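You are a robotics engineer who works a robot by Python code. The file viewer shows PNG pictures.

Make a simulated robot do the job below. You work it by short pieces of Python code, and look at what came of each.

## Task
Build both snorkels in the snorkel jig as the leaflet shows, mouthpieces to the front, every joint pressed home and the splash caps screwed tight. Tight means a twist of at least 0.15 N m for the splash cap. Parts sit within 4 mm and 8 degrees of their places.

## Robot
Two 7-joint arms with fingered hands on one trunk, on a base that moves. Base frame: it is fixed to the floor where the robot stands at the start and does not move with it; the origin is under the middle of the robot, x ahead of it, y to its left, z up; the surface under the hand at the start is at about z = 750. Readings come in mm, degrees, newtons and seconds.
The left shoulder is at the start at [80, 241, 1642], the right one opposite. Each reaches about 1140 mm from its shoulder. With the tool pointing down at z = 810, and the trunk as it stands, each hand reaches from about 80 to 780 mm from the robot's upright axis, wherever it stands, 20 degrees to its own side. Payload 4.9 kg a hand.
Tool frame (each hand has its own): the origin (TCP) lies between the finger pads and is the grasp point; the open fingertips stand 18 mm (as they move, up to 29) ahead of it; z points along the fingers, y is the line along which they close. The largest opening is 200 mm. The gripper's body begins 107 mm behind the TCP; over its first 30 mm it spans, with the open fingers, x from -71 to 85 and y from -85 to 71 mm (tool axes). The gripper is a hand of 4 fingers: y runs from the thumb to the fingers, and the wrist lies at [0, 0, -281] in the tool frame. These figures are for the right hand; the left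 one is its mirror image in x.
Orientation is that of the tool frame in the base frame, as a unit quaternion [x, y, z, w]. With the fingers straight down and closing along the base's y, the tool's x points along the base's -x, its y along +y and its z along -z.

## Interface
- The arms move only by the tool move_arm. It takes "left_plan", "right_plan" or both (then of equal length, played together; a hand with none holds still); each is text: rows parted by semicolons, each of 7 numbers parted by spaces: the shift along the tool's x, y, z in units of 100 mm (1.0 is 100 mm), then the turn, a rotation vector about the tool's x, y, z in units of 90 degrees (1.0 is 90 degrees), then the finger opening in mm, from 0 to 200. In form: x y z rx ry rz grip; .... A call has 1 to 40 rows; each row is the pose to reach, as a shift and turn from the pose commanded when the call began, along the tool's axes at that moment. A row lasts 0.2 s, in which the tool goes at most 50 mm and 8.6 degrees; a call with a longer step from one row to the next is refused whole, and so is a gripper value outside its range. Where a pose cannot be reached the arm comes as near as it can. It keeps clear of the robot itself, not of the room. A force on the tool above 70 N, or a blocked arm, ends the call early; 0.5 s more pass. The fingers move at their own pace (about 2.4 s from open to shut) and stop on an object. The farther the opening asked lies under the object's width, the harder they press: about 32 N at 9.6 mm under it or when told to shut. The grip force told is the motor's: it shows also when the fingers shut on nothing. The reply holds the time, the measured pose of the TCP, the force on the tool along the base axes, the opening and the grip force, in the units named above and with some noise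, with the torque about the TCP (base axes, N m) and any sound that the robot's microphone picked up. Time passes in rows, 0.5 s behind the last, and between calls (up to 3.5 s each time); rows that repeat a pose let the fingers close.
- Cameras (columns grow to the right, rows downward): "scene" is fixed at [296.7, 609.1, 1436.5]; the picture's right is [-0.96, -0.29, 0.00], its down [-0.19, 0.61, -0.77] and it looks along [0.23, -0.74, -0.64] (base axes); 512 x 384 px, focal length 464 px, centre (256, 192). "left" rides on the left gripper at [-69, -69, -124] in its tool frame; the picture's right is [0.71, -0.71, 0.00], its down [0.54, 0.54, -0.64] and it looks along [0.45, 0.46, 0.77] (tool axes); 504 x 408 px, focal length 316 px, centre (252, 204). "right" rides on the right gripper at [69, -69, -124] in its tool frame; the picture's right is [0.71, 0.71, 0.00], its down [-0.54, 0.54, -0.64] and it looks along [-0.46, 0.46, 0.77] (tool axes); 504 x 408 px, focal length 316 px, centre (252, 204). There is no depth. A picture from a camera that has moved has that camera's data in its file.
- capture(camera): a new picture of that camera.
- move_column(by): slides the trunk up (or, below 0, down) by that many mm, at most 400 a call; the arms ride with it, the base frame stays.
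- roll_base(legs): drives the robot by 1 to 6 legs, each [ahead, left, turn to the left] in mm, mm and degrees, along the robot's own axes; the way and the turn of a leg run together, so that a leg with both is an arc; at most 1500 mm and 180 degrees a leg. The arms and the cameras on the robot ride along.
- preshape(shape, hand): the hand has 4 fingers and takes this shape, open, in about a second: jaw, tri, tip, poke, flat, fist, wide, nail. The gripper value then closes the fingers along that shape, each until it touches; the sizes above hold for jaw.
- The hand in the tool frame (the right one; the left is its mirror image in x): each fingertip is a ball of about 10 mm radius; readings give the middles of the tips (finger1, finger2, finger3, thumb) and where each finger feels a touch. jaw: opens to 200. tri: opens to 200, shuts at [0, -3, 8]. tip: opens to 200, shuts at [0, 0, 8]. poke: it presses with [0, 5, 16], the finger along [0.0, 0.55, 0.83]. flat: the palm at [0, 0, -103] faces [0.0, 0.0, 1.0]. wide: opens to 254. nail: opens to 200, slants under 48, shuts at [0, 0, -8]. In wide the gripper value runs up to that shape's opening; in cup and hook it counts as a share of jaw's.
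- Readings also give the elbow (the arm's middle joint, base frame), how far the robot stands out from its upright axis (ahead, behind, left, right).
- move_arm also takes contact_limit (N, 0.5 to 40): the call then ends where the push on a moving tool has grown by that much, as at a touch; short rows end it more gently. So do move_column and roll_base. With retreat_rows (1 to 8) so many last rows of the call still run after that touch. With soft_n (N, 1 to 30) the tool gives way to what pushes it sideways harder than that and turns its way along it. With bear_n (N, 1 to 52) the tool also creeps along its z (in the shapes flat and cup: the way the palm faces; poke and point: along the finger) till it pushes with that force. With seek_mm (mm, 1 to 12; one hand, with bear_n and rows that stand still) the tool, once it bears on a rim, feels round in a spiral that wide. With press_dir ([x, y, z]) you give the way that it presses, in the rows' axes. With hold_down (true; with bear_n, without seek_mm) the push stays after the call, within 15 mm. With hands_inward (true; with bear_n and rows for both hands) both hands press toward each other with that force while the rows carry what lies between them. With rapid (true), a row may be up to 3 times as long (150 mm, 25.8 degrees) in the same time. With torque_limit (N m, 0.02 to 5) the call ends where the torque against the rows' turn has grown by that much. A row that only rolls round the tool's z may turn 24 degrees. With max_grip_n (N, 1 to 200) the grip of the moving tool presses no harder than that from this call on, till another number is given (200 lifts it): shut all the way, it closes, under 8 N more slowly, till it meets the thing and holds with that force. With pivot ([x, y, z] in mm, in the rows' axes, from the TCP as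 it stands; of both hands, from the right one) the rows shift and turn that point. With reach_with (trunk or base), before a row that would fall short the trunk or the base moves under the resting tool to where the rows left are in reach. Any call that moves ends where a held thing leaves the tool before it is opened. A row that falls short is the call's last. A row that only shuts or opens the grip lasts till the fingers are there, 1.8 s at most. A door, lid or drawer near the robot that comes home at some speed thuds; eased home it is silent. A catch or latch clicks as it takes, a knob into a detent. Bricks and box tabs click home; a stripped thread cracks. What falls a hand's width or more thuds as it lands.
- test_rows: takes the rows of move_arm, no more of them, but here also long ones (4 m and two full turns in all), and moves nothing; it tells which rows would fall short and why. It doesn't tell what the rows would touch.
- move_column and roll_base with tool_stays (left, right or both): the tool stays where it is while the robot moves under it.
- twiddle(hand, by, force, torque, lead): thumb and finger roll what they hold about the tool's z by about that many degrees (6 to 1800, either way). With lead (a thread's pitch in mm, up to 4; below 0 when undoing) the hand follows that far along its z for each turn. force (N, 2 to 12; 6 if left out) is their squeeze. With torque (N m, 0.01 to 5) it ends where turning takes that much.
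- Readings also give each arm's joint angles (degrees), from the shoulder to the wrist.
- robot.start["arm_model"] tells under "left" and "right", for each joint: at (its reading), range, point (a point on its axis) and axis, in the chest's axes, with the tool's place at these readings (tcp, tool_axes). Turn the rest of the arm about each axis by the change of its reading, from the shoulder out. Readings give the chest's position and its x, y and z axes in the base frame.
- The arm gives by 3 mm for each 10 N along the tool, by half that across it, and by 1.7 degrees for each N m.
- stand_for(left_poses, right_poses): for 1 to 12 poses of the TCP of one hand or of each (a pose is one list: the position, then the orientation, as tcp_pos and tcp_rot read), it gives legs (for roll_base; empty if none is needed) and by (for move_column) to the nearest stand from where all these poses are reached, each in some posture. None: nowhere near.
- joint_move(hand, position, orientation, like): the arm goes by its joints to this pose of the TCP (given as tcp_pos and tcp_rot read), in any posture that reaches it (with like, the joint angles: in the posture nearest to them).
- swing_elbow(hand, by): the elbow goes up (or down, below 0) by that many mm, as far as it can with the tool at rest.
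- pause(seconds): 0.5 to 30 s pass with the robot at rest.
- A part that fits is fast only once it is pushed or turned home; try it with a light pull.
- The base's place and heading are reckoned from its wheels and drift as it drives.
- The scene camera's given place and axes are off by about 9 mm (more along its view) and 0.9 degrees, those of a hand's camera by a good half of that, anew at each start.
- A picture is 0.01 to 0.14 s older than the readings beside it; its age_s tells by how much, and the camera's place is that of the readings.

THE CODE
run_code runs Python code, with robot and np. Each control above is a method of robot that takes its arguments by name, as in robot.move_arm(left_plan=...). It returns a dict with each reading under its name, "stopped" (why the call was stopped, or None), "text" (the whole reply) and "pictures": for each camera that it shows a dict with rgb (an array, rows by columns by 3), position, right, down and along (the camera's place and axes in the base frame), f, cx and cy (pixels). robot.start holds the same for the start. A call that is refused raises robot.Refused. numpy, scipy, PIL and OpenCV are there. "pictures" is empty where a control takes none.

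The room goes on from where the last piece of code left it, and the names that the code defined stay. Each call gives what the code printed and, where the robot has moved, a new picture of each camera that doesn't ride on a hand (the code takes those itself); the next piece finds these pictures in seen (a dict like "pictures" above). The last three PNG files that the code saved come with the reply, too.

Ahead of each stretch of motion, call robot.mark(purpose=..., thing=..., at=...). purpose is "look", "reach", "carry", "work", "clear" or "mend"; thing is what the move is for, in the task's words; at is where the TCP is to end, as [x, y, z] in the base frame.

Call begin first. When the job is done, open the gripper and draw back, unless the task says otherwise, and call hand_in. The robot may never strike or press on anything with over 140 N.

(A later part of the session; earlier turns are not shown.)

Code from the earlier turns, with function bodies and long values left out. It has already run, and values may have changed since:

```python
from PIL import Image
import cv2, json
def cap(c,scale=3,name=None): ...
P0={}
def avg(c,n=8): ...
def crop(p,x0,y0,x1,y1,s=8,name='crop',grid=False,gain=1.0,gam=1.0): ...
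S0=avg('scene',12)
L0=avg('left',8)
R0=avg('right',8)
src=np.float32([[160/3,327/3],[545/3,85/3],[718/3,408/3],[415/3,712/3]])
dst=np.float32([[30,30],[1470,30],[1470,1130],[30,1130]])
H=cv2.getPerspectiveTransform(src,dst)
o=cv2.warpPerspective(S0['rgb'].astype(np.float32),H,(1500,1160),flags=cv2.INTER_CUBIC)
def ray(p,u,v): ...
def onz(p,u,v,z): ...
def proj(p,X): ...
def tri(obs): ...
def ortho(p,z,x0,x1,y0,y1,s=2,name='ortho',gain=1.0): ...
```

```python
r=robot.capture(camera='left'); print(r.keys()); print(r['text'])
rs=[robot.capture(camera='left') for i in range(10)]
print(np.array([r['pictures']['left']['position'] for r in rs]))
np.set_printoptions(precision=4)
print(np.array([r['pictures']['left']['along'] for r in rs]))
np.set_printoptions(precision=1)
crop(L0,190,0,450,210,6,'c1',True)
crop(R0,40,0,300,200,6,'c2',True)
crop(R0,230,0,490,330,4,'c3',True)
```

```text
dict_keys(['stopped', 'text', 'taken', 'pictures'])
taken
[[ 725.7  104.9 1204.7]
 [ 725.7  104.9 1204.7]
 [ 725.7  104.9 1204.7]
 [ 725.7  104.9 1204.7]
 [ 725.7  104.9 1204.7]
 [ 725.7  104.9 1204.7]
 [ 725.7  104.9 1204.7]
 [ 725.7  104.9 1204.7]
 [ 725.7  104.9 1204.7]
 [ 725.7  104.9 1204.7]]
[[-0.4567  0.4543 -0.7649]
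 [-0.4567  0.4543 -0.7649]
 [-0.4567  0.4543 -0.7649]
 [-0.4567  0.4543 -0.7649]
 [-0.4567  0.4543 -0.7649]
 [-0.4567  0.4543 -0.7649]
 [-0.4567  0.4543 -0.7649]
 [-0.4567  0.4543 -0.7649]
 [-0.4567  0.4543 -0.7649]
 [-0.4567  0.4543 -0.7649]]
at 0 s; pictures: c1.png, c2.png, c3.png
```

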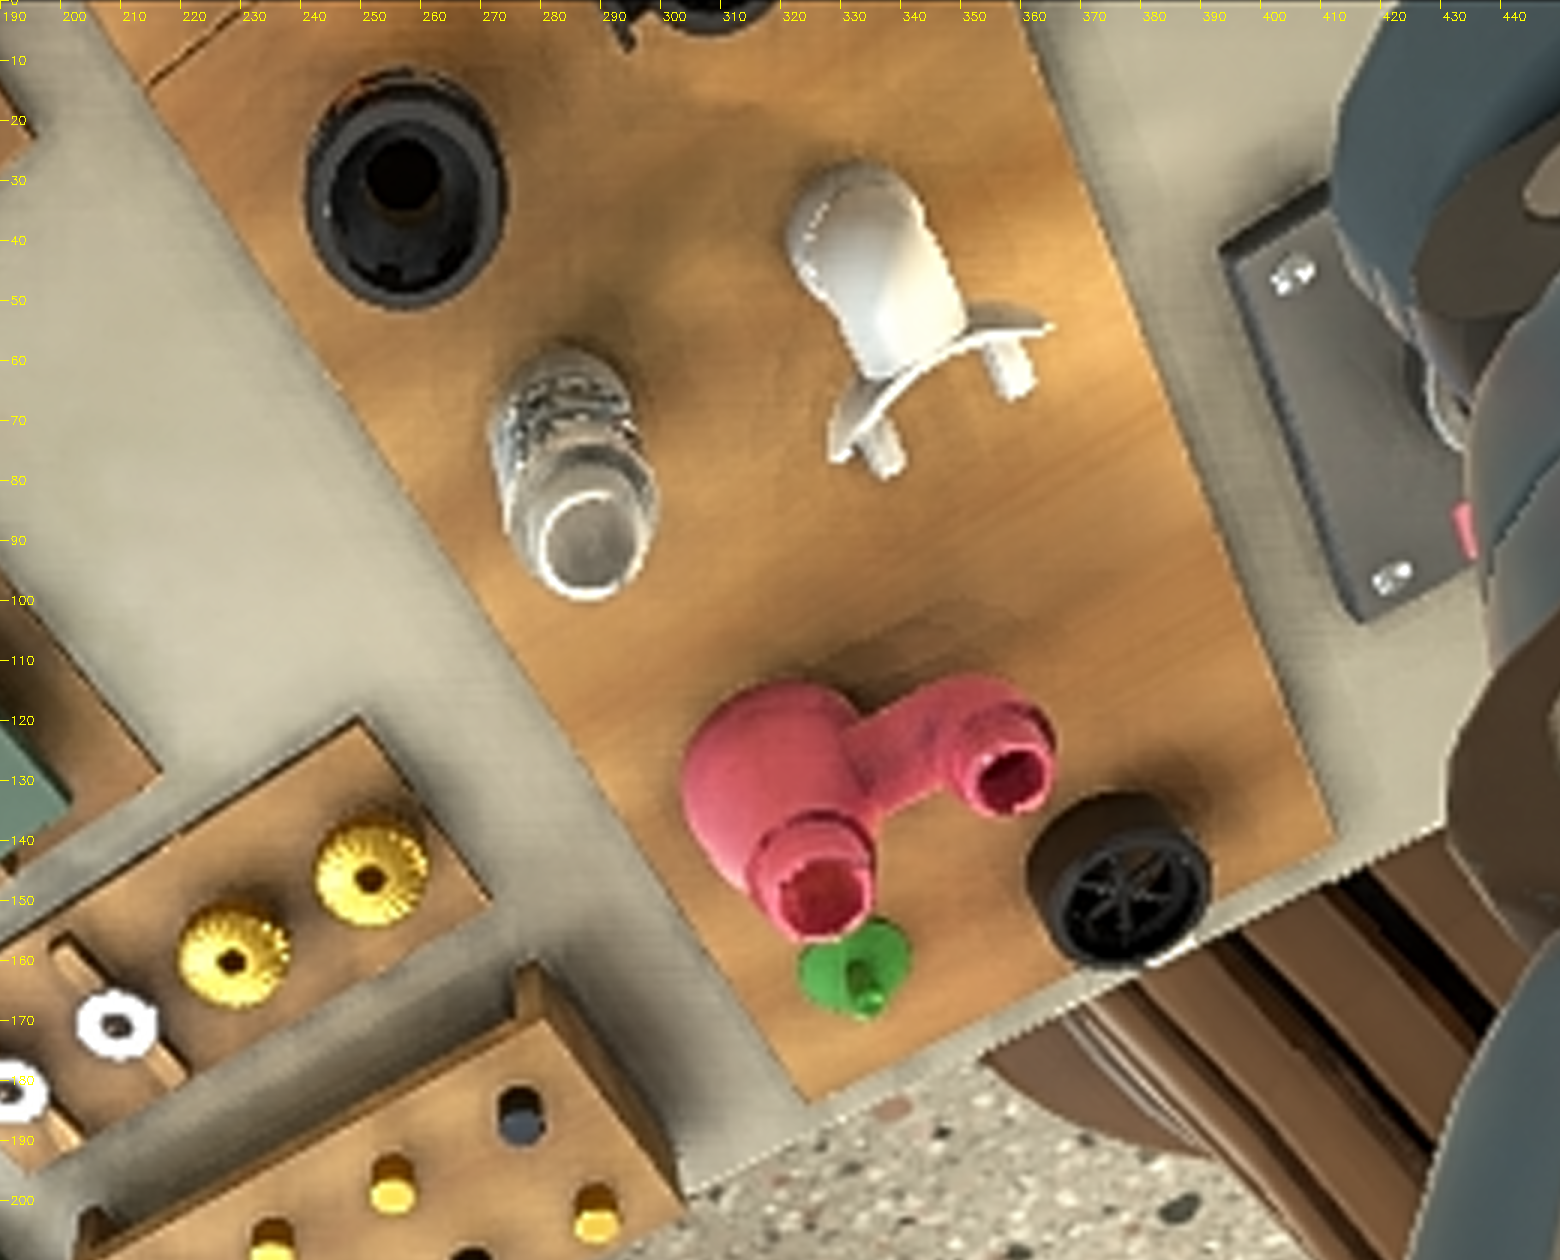

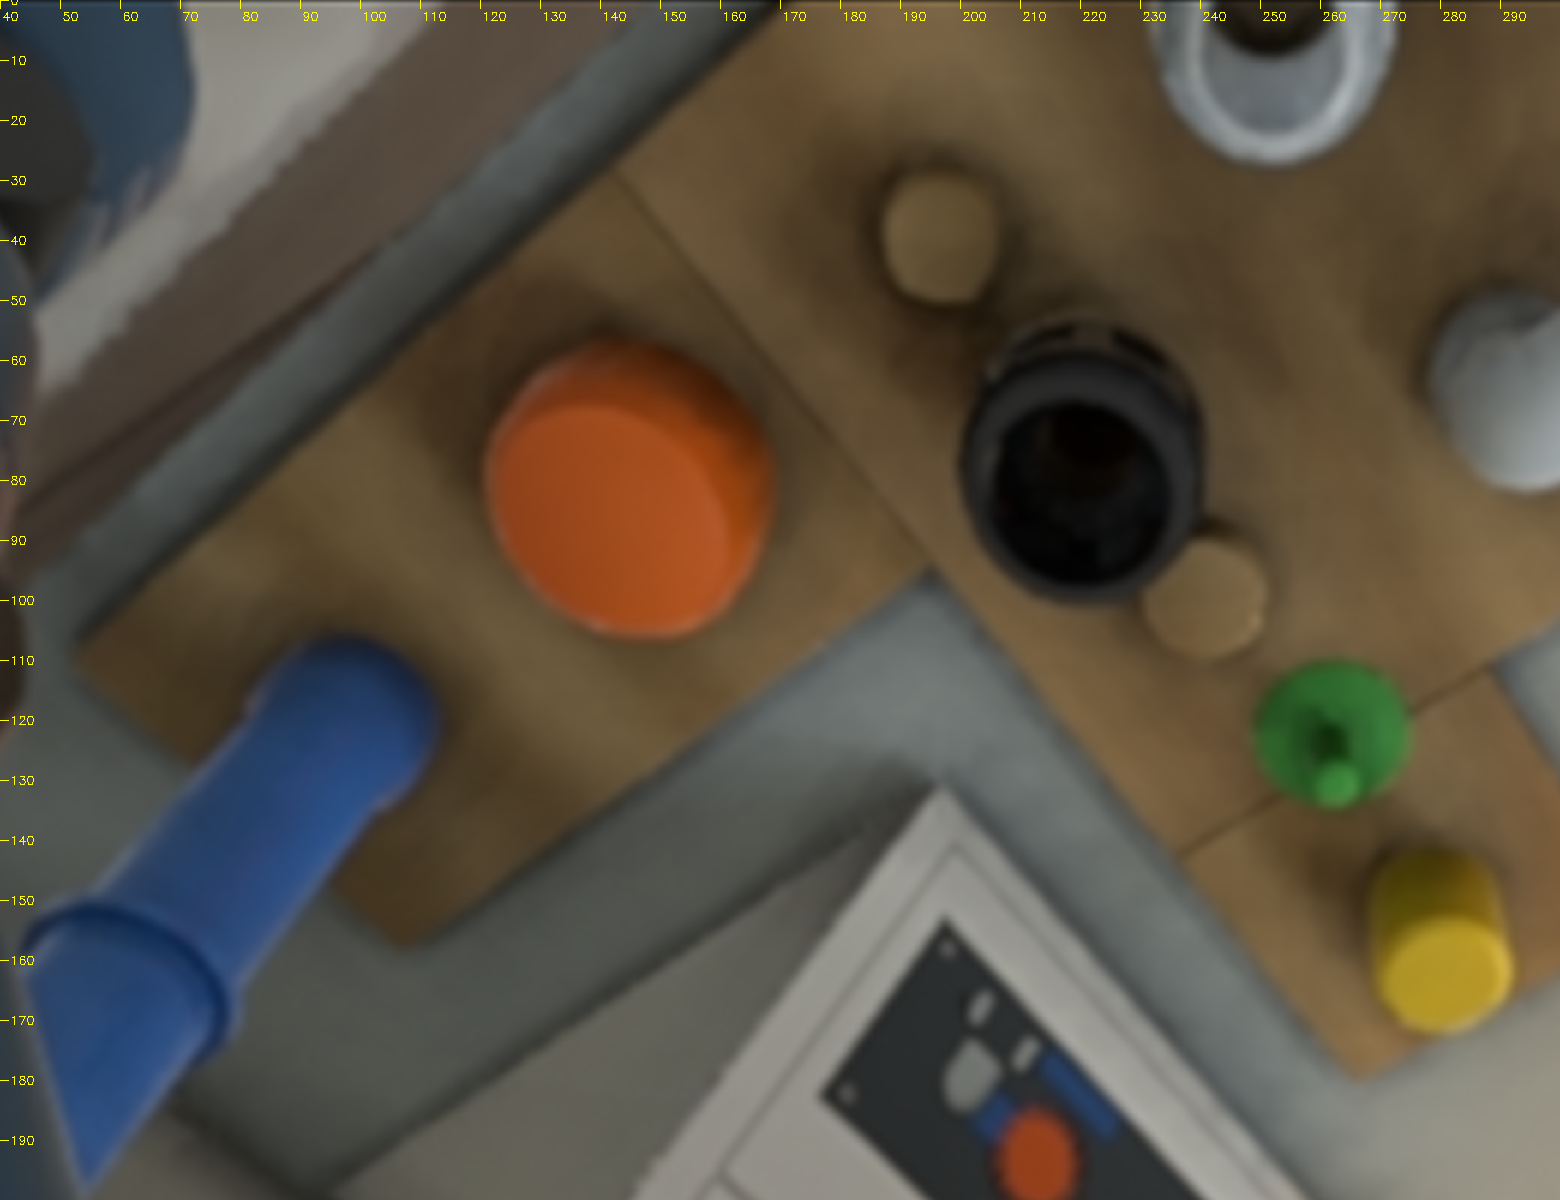

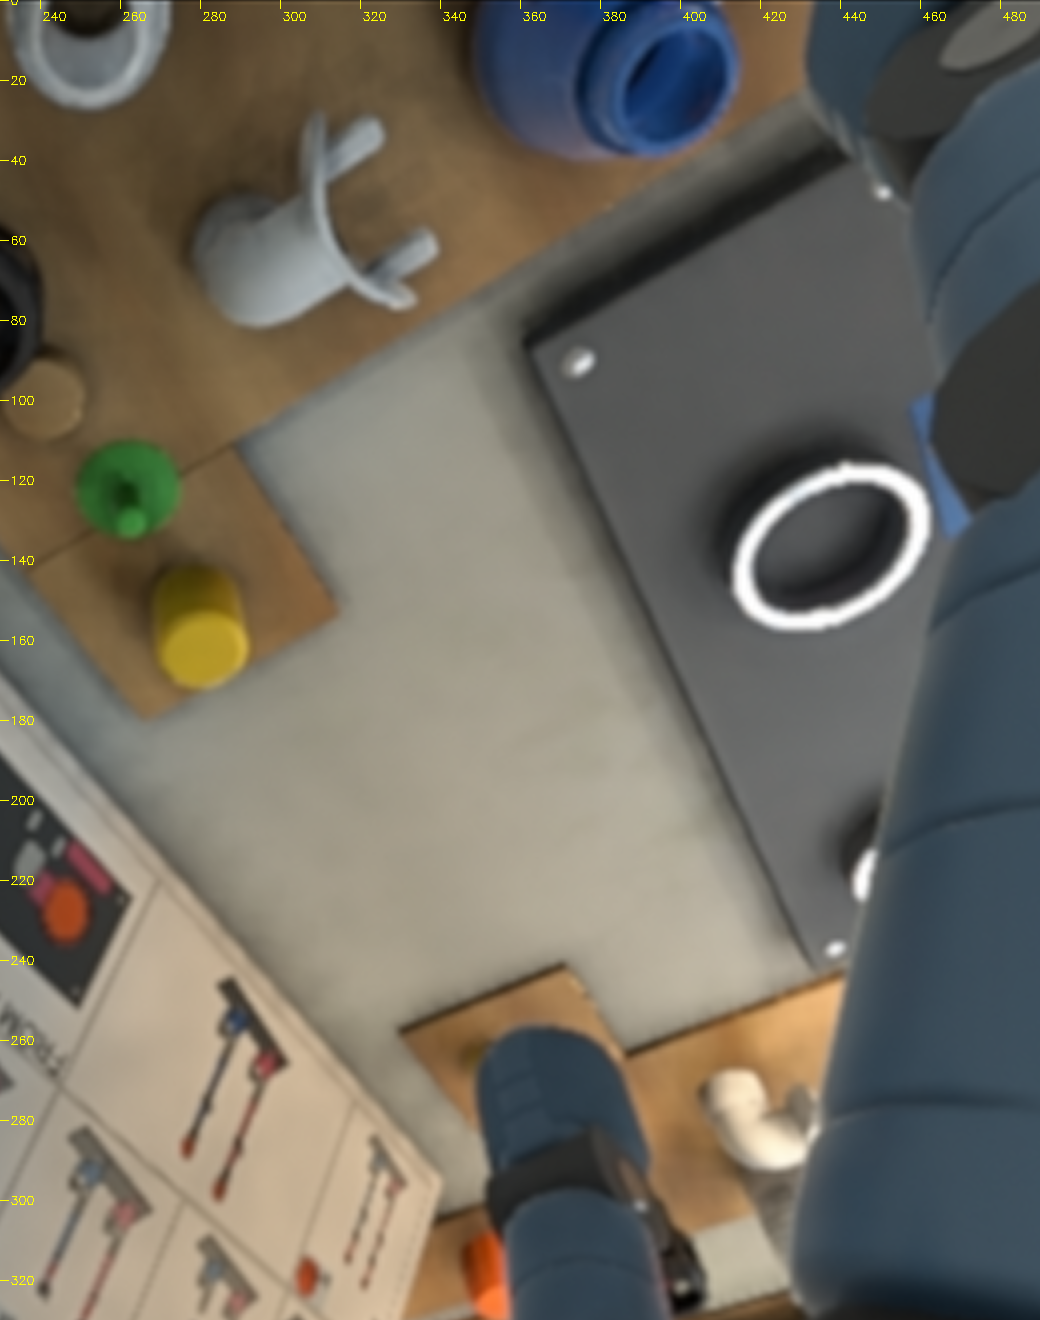

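```python
from scipy.spatial.transform import Rotation as Rot, Slerp
from scipy.optimize import least_squares
V={'S0':('scene',S0),'L0':('left',L0),'R0':('right',R0)}
OBS={}
def add(v,sig=0.7,**kw):
    for k,uv in kw.items(): OBS[(v,k)]=(uv[0],uv[1],uv[2] if len(uv)>2 else sig)
add('S0',sBL=(239.8,245.3),sFL=(277,259.8),cLfr=(304.5,288),cLfl=(266.7,357.2),seamL=(112.2,283.3),cLs=(211,221.2),
 pbody=(221.3,288),pbranch=(235.8,270.3),pflex=(166.7,262.2),pcage=(139.2,260),ppurge=(277,293.7),pvalve=(255.3,322.8),
 k1=(170.2,344.2),k2=(153.3,368),gh=(89.2,349.2),bt=(71.3,279.5),cg=(135,355.8),ck1=(161.7,333.7),ck2=(194.3,350.3),cs=(100.7,294),pin=(210,357.2),
 sBR=(296.5,167.8),sFR=(328.7,177.7),bring=(297.3,191.8),pring=(267.7,235.7),bfloat=(248.3,146.7),cR1=(228,160.8),cR2=(255.3,169.2),cR3=(267.8,154.7),
 bbody=(321.7,134.7),bflex=(299.5,107.8),bcage=(271,118.3),bcap=(252,112.2),lfR=(239,135.8),lfL=(138.3,238.3))
add('L0',sBL=(405.3,45.8),sFL=(422,96.3),cLfr=(412.7,139.3),cLfl=(324.8,184),seamL=(214.7,14.7),pbody=(327,149.5),pbranch=(358,129.8),pflex=(288.5,90.5),
 pcage=(257.7,33.8),ppurge=(377.7,149.5),pvalve=(335,167.2),k1=(251.8,146.5),k2=(228.7,160.2),cg=(217.2,128.3),ck1=(250,119.5),ck2=(272,150),cs=(196.2,22.5),pin=(276.8,187.5),gh=(172.3,116),bt=(155.3,28.7))
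add('R0',sBR=(374.8,90.5),sFR=(450.5,47.8),sBL=(439,237),bring=(437.8,136.8),bfloat=(280.8,162.5),cR1=(266.5,180),cR2=(315,152.8),cR3=(288.8,110.5),bbody=(399.5,21.2),
 cLs=(371.5,240.8),lfL=(340.8,295.5),bflex=(252,10.8),bcage=(220.2,81.7),bcap=(141.3,86.7),lfR=(196.8,130.8))
CAL={c:np.zeros(8) for c in ['scene','left','right']}  # t(3, cam axes) r(3,deg) df k1
def camR(p): 
    M=np.stack([p['right'],p['down'],p['along']],1); U,_,Vt=np.linalg.svd(M); return U@Vt
def corr(p,c,cal=None,dv=None):
    cal=CAL[c] if cal is None else cal
    R=camR(p); pos=p['position']+R@cal[:3]; R2=R@Rot.from_rotvec(np.radians(cal[3:6])).as_matrix()
    if dv is not None:
        pos=pos+dv[:3]; R2=Rot.from_rotvec(np.radians(dv[3:6])).as_matrix()@R2
    q=dict(p); q.update(position=pos,right=R2[:,0],down=R2[:,1],along=R2[:,2],f=p['f']*(1+cal[6]),k1=cal[7]); return q
def proj(p,X):
    X=np.asarray(X,float)-p['position']; z=X@p['along']
    a=(X@p['right'])/z; b=(X@p['down'])/z; g=1+p.get('k1',0)*(a*a+b*b)
    return np.stack([p['cx']+p['f']*a*g,p['cy']+p['f']*b*g],-1)
def ray(p,u,v):
    a0=(u-p['cx'])/p['f'];b0=(v-p['cy'])/p['f'];a,b=a0,b0
    for i in range(8):
        g=1+p.get('k1',0)*(a*a+b*b);a,b=a0/g,b0/g
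    d=p['along']+a*p['right']+b*p['down']
    return np.array(p['position'],float),d/np.linalg.norm(d)
PT={};DV={}
PLANES={'card':['cLfr','cLfl','seamL','cLs','cR1','cR2','cR3','cg','ck1','ck2','cs'],'screw':['sBL','sFL','sBR','sFR'],'ring':['pring','bring'],
 'body':['pbody','bbody'],'flex':['pflex','bflex'],'cage':['pcage','bcage'],'purge':['ppurge','bpurge'],'valve':['pvalve','bvalve'],'float':['pfloat','bfloat'],'cap':['pcap','bcap'],'branch':['pbranch','bbranch']}
def BA(sf=0.02,sk=0.03,verbose=True,zcard=None):
    names=sorted({k for v,k in OBS}); views=sorted({v for v,k in OBS}); cams=['scene','left','right']
    for k in names:
        if k not in PT:
            ob=[(corr(V[v][1],V[v][0]),*OBS[(v,kk)][:2]) for v,kk in OBS if kk==k]
            PT[k]=tri(ob)[0] if len(ob)>1 else onz(ob[0][0],ob[0][1],ob[0][2],770)
    x0=np.concatenate([CAL[c] for c in cams]+[DV.get(v,np.zeros(6)) for v in views]+[PT[k] for k in names])
    nv=len(views); ix={k:i for i,k in enumerate(names)}
    byv={v:[k for vv,k in OBS if vv==v] for v in views}
    def f(x,det=False):
        cal={c:x[8*i:8*i+8] for i,c in enumerate(cams)}; dv=x[24:24+6*nv].reshape(-1,6); X=x[24+6*nv:].reshape(-1,3)
        r=[];D={}
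        for i,v in enumerate(views):
            c,p=V[v]; q=corr(p,c,cal[c],dv[i]); ks=byv[v]; o=np.array([OBS[(v,k)] for k in ks])
            e=proj(q,X[[ix[k] for k in ks]])-o[:,:2]; r.append((e/o[:,2:3]).ravel())
            if det: D[v]=dict(zip(ks,e))
            r.append(dv[i]/(np.array([.8]*3+[.12]*3) if c!='scene' else 1e-3))
        for c in cams:
            s=np.array([6,6,10,.6,.6,.6,sf,sk]) if c=='scene' else np.array([3.5,3.5,4.5,.35,.35,.35,sf,sk]); r.append(cal[c]/s)
        for g,ks in PLANES.items():
            z=np.array([X[ix[k],2] for k in ks if k in ix])
            if len(z)>1: r.append((z-z.mean())/0.4)
            if g=='card' and zcard: r.append(np.array([(z.mean()-zcard[0])/zcard[1]]))
        r.append((X[:,2]-780)/200)
        return D if det else np.concatenate(r)
    s=least_squares(f,x0,loss='soft_l1',f_scale=1.5,x_scale='jac')
    x=s.x
    for i,c in enumerate(cams): CAL[c]=x[8*i:8*i+8]
    for i,v in enumerate(views): DV[v]=x[24+6*i:30+6*i]
    for k in names: PT[k]=x[24+6*nv+3*ix[k]:][:3]
    if verbose:
        print('cost',s.cost,'n',len(OBS))
        for c in cams: print(c,np.array2string(CAL[c],precision=3))
        D=f(x,True)
        for v in views: print(v,'rms %.2f'%np.sqrt(np.mean(np.square(list(D[v].values())))),np.array2string(DV[v],precision=2),{k:np.round(e,1).tolist() for k,e in D[v].items() if np.abs(e).max()>1.3})
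    return s
def view(v): return corr(V[v][1],V[v][0],None,DV.get(v))
s=BA(1e-4,1e-4); print({k:np.round(v).tolist() for k,v in PT.items()})
s=BA(); print({k:np.round(v).tolist() for k,v in PT.items()})
```

```text
cost 13.598835045699678 n 70
scene [ -3.217   8.858 -10.306  -1.173   0.332   0.158  -0.     -0.   ]
left [ 5.357 -0.251 -0.195  0.045  0.27  -0.246  0.     0.   ]
right [-1.193  2.352  0.452 -0.115 -0.089  0.162  0.    -0.   ]
L0 rms 0.23 [-0.13 -0.15 -0.   -0.01 -0.    0.04] {}
R0 rms 0.09 [ 0.11  0.02  0.06  0.01 -0.01 -0.02] {}
S0 rms 0.29 [ 0.  0. -0.  0.  0. -0.] {}
{'bbody': [411.0, -311.0, 816.0], 'bcage': [554.0, -377.0, 796.0], 'bcap': [622.0, -427.0, 774.0], 'bflex': [488.0, -400.0, 827.0], 'bfloat': [579.0, -260.0, 781.0], 'bring': [430.0, -147.0, 766.0], 'bt': [742.0, 233.0, 804.0], 'cLfl': [390.0, 243.0, 747.0], 'cLfr': [362.0, 89.0, 746.0], 'cLs': [588.0, -23.0, 746.0], 'cR1': [625.0, -234.0, 746.0], 'cR2': [551.0, -221.0, 746.0], 'cR3': [538.0, -289.0, 746.0], 'cg': [596.0, 301.0, 746.0], 'ck1': [571.0, 253.0, 746.0], 'ck2': [507.0, 265.0, 746.0], 'cs': [713.0, 209.0, 746.0], 'gh': [661.0, 323.0, 768.0], 'k1': [543.0, 276.0, 765.0], 'k2': [551.0, 321.0, 765.0], 'lfL': [712.0, 67.0, 748.0], 'lfR': [635.0, -349.0, 745.0], 'pbody': [486.0, 184.0, 816.0], 'pbranch': [478.0, 137.0, 810.0], 'pcage': [656.0, 155.0, 796.0], 'pflex': [591.0, 167.0, 827.0], 'pin': [468.0, 291.0, 788.0], 'ppurge': [403.0, 137.0, 772.0], 'pring': [457.0, 1.0, 766.0], 'pvalve': [423.0, 204.0, 772.0], 'sBL': [505.0, 33.0, 757.0], 'sBR': [454.0, -243.0, 757.0], 'sFL': [426.0, 48.0, 757.0], 'sFR': [376.0, -227.0, 757.0], 'seamL': [703.0, 185.0, 747.0]}
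cost 13.21757677841691 n 70
scene [-3.22   9.272 -7.105 -1.212  0.328  0.157 -0.006 -0.003]
left [ 4.529  0.1   -0.654  0.046  0.272 -0.263  0.001  0.002]
right [-1.135  1.932  0.481 -0.129 -0.088  0.171  0.004 -0.013]
L0 rms 0.24 [-0.12 -0.13  0.02 -0.01 -0.    0.04] {}
R0 rms 0.09 [ 0.1   0.02  0.05  0.01 -0.01 -0.02] {}
S0 rms 0.28 [ 0.  0. -0.  0.  0. -0.] {}
{'bbody': [410.0, -311.0, 816.0], 'bcage': [554.0, -377.0, 796.0], 'bcap': [622.0, -427.0, 773.0], 'bflex': [487.0, -400.0, 826.0], 'bfloat': [580.0, -260.0, 780.0], 'bring': [430.0, -147.0, 765.0], 'bt': [743.0, 234.0, 803.0], 'cLfl': [390.0, 244.0, 746.0], 'cLfr': [362.0, 90.0, 746.0], 'cLs': [589.0, -23.0, 746.0], 'cR1': [625.0, -234.0, 746.0], 'cR2': [551.0, -221.0, 746.0], 'cR3': [538.0, -288.0, 746.0], 'cg': [596.0, 302.0, 745.0], 'ck1': [571.0, 254.0, 746.0], 'ck2': [507.0, 266.0, 746.0], 'cs': [713.0, 210.0, 746.0], 'gh': [661.0, 324.0, 767.0], 'k1': [543.0, 278.0, 765.0], 'k2': [551.0, 322.0, 764.0], 'lfL': [712.0, 68.0, 747.0], 'lfR': [635.0, -349.0, 745.0], 'pbody': [486.0, 185.0, 816.0], 'pbranch': [477.0, 138.0, 809.0], 'pcage': [656.0, 156.0, 796.0], 'pflex': [591.0, 168.0, 826.0], 'pin': [468.0, 292.0, 788.0], 'ppurge': [403.0, 138.0, 771.0], 'pring': [457.0, 2.0, 765.0], 'pvalve': [422.0, 205.0, 771.0], 'sBL': [505.0, 34.0, 756.0], 'sBR': [453.0, -243.0, 756.0], 'sFL': [425.0, 48.0, 756.0], 'sFR': [375.0, -227.0, 756.0], 'seamL': [703.0, 186.0, 746.0]}
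at 0 s; pictures: none, as the robot has not moved
```

```python
s=BA(1e-4,1e-4,zcard=(751,3),verbose=False); print({k:np.round(v).tolist() for k,v in PT.items()})
def ortho(p,z,x0,x1,y0,y1,s=2,name='ortho',gain=1.0,gam=1.0):
    xs=x1-(np.arange(int((x1-x0)*s))+.5)/s; ys=y1-(np.arange(int((y1-y0)*s))+.5)/s
    X,Y=np.meshgrid(xs,ys,indexing='ij')
    uv=(proj(p,np.stack([X,Y,np.full_like(X,z)],-1))-.5).astype(np.float32)
    o=cv2.remap(p['rgb'].astype(np.float32),uv[...,0],uv[...,1],cv2.INTER_CUBIC)
    o=(255*(np.clip(o*gain,0,255)/255)**gam).astype(np.uint8)
    st=50 if s<4 else 10
    for x in range(int(np.ceil(x0/st))*st,int(x1),st):
        r=int((x1-x)*s); cv2.line(o,(0,r),(12,r),(255,255,0),1); cv2.putText(o,str(x),(14,r+4),0,0.4,(255,255,0),1)
    for y in range(int(np.ceil(y0/st))*st,int(y1),st):
        c=int((y1-y)*s); cv2.line(o,(c,0),(c,12),(255,255,0),1); cv2.putText(o,str(y),(c-10,24),0,0.4,(255,255,0),1)
    if name: Image.fromarray(o).save(name+'.png')
    return o
S=view('S0');R_=view('R0')
zc=PT['cR1'][2]
ortho(S,zc,230,900,-560,290,1.8,'o1');ortho(R_,zc,300,900,-620,-150,2,'o3',gain=1.5);
crop(S0,280,0,512,384,4,'c1',True,gain=1.3)
# skirting
for uv in [(312,292),(360,310),(312,306),(350,320)]: print(uv,onz(S,*uv,0),onz(S,*uv,90))
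```

```text
{'bbody': [412.0, -310.0, 819.0], 'bcage': [554.0, -376.0, 800.0], 'bcap': [621.0, -426.0, 777.0], 'bflex': [488.0, -399.0, 830.0], 'bfloat': [579.0, -260.0, 784.0], 'bring': [431.0, -147.0, 769.0], 'bt': [741.0, 231.0, 807.0], 'cLfl': [391.0, 241.0, 750.0], 'cLfr': [363.0, 88.0, 750.0], 'cLs': [588.0, -24.0, 750.0], 'cR1': [624.0, -234.0, 750.0], 'cR2': [551.0, -221.0, 750.0], 'cR3': [537.0, -288.0, 750.0], 'cg': [596.0, 299.0, 750.0], 'ck1': [571.0, 251.0, 750.0], 'ck2': [507.0, 263.0, 750.0], 'cs': [712.0, 207.0, 750.0], 'gh': [660.0, 320.0, 771.0], 'k1': [543.0, 274.0, 769.0], 'k2': [551.0, 319.0, 768.0], 'lfL': [711.0, 66.0, 752.0], 'lfR': [634.0, -348.0, 749.0], 'pbody': [487.0, 183.0, 819.0], 'pbranch': [478.0, 136.0, 813.0], 'pcage': [656.0, 153.0, 800.0], 'pflex': [591.0, 166.0, 830.0], 'pin': [468.0, 289.0, 791.0], 'ppurge': [404.0, 136.0, 775.0], 'pring': [458.0, 0.0, 769.0], 'pvalve': [423.0, 202.0, 775.0], 'sBL': [505.0, 32.0, 760.0], 'sBR': [454.0, -243.0, 760.0], 'sFL': [426.0, 47.0, 760.0], 'sFR': [377.0, -227.0, 760.0], 'seamL': [702.0, 184.0, 750.0]}
(312, 292) [ 403.4 -480.7   -0. ] [ 396.7 -411.7   90. ]
(360, 310) [ 218.9 -452.     0. ] [ 223.8 -384.8   90. ]
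(312, 306) [ 390.7 -418.4    0. ] [ 384.8 -353.3   90. ]
(350, 320) [ 248.  -398.8    0. ] [ 251.1 -335.    90. ]
at 0 s; pictures: o1.png, o3.png, c1.png
```

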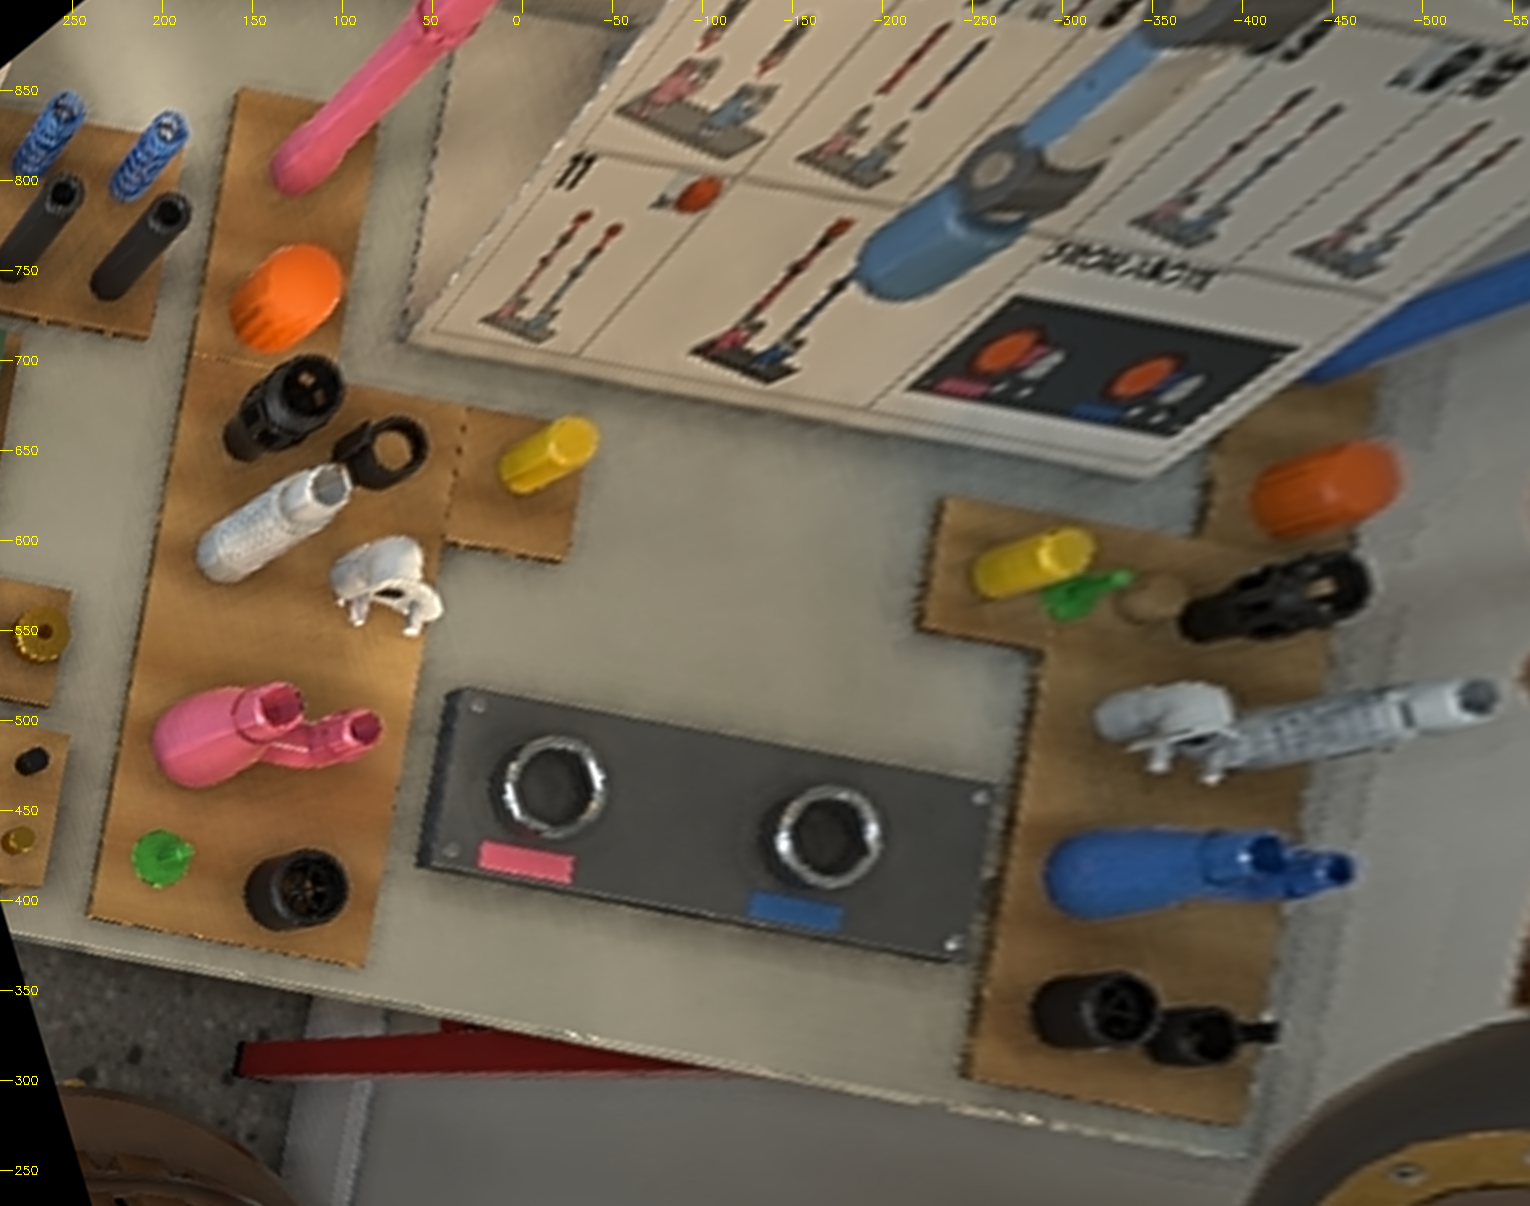

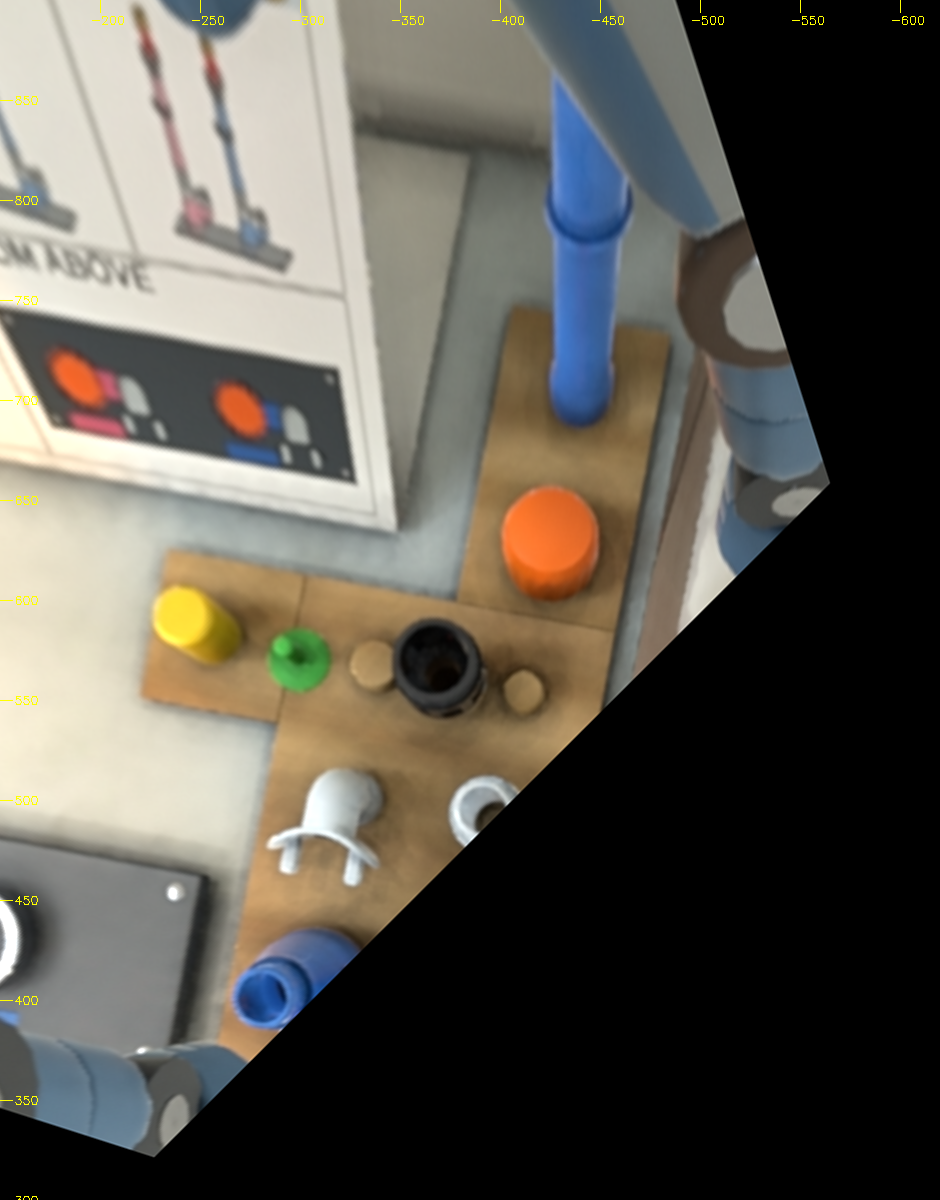

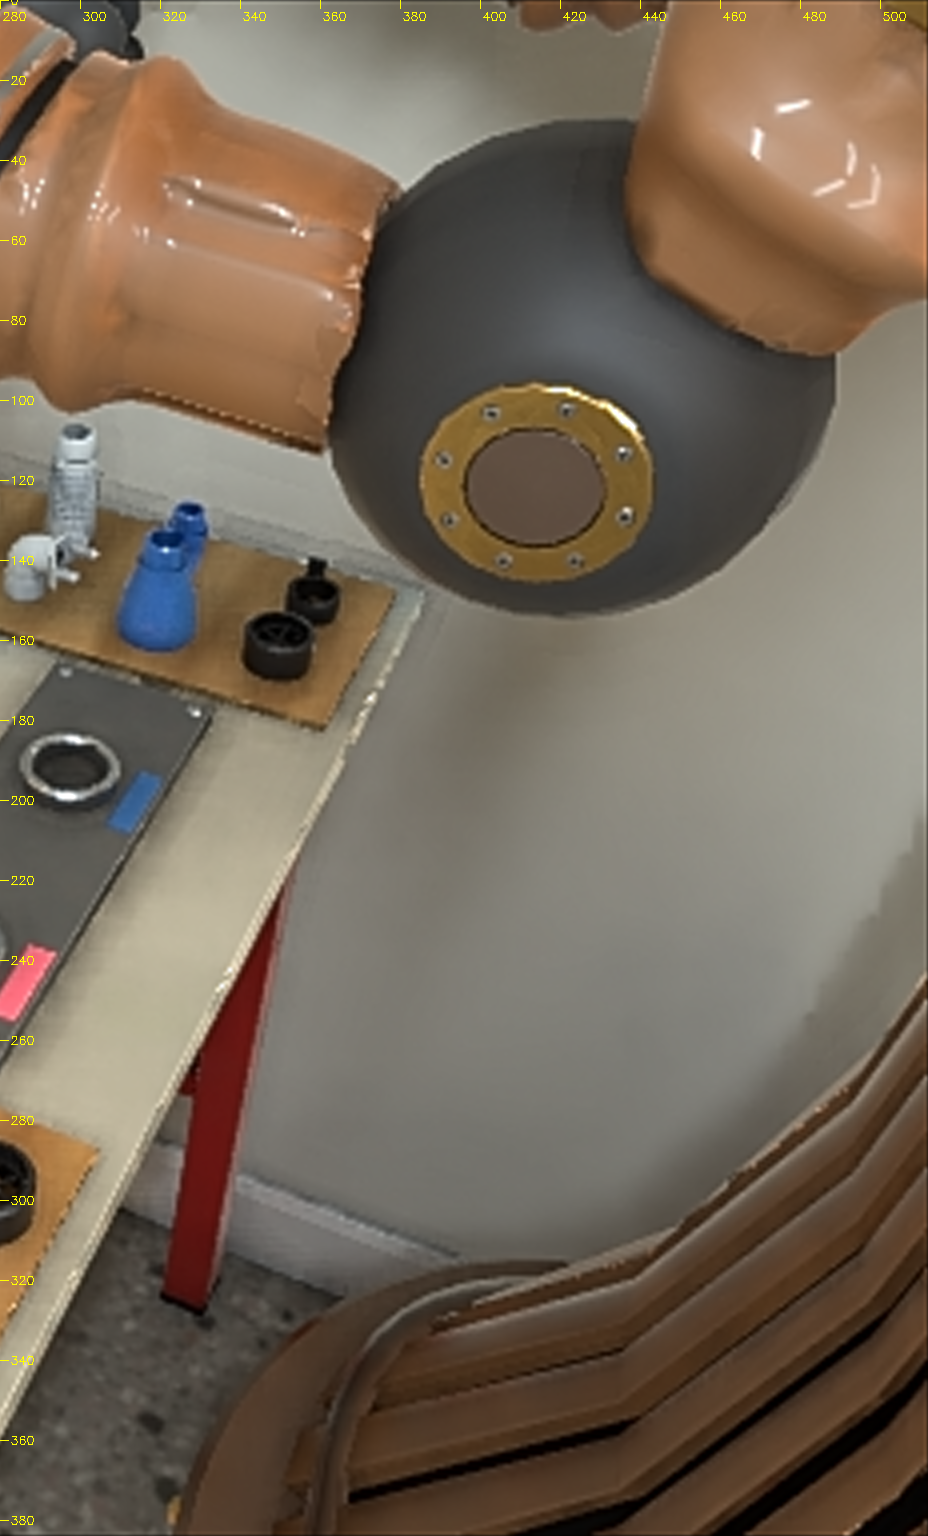

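```python
crop(S0,295,270,405,340,12,'c1',True,gain=1.6)
crop(S0,0,0,220,230,6,'c2',True,gain=1.3)
crop(R0,0,0,200,260,5,'c3',True,gain=1.6)
```

```text
at 0 s; pictures: c1.png, c2.png, c3.png
```

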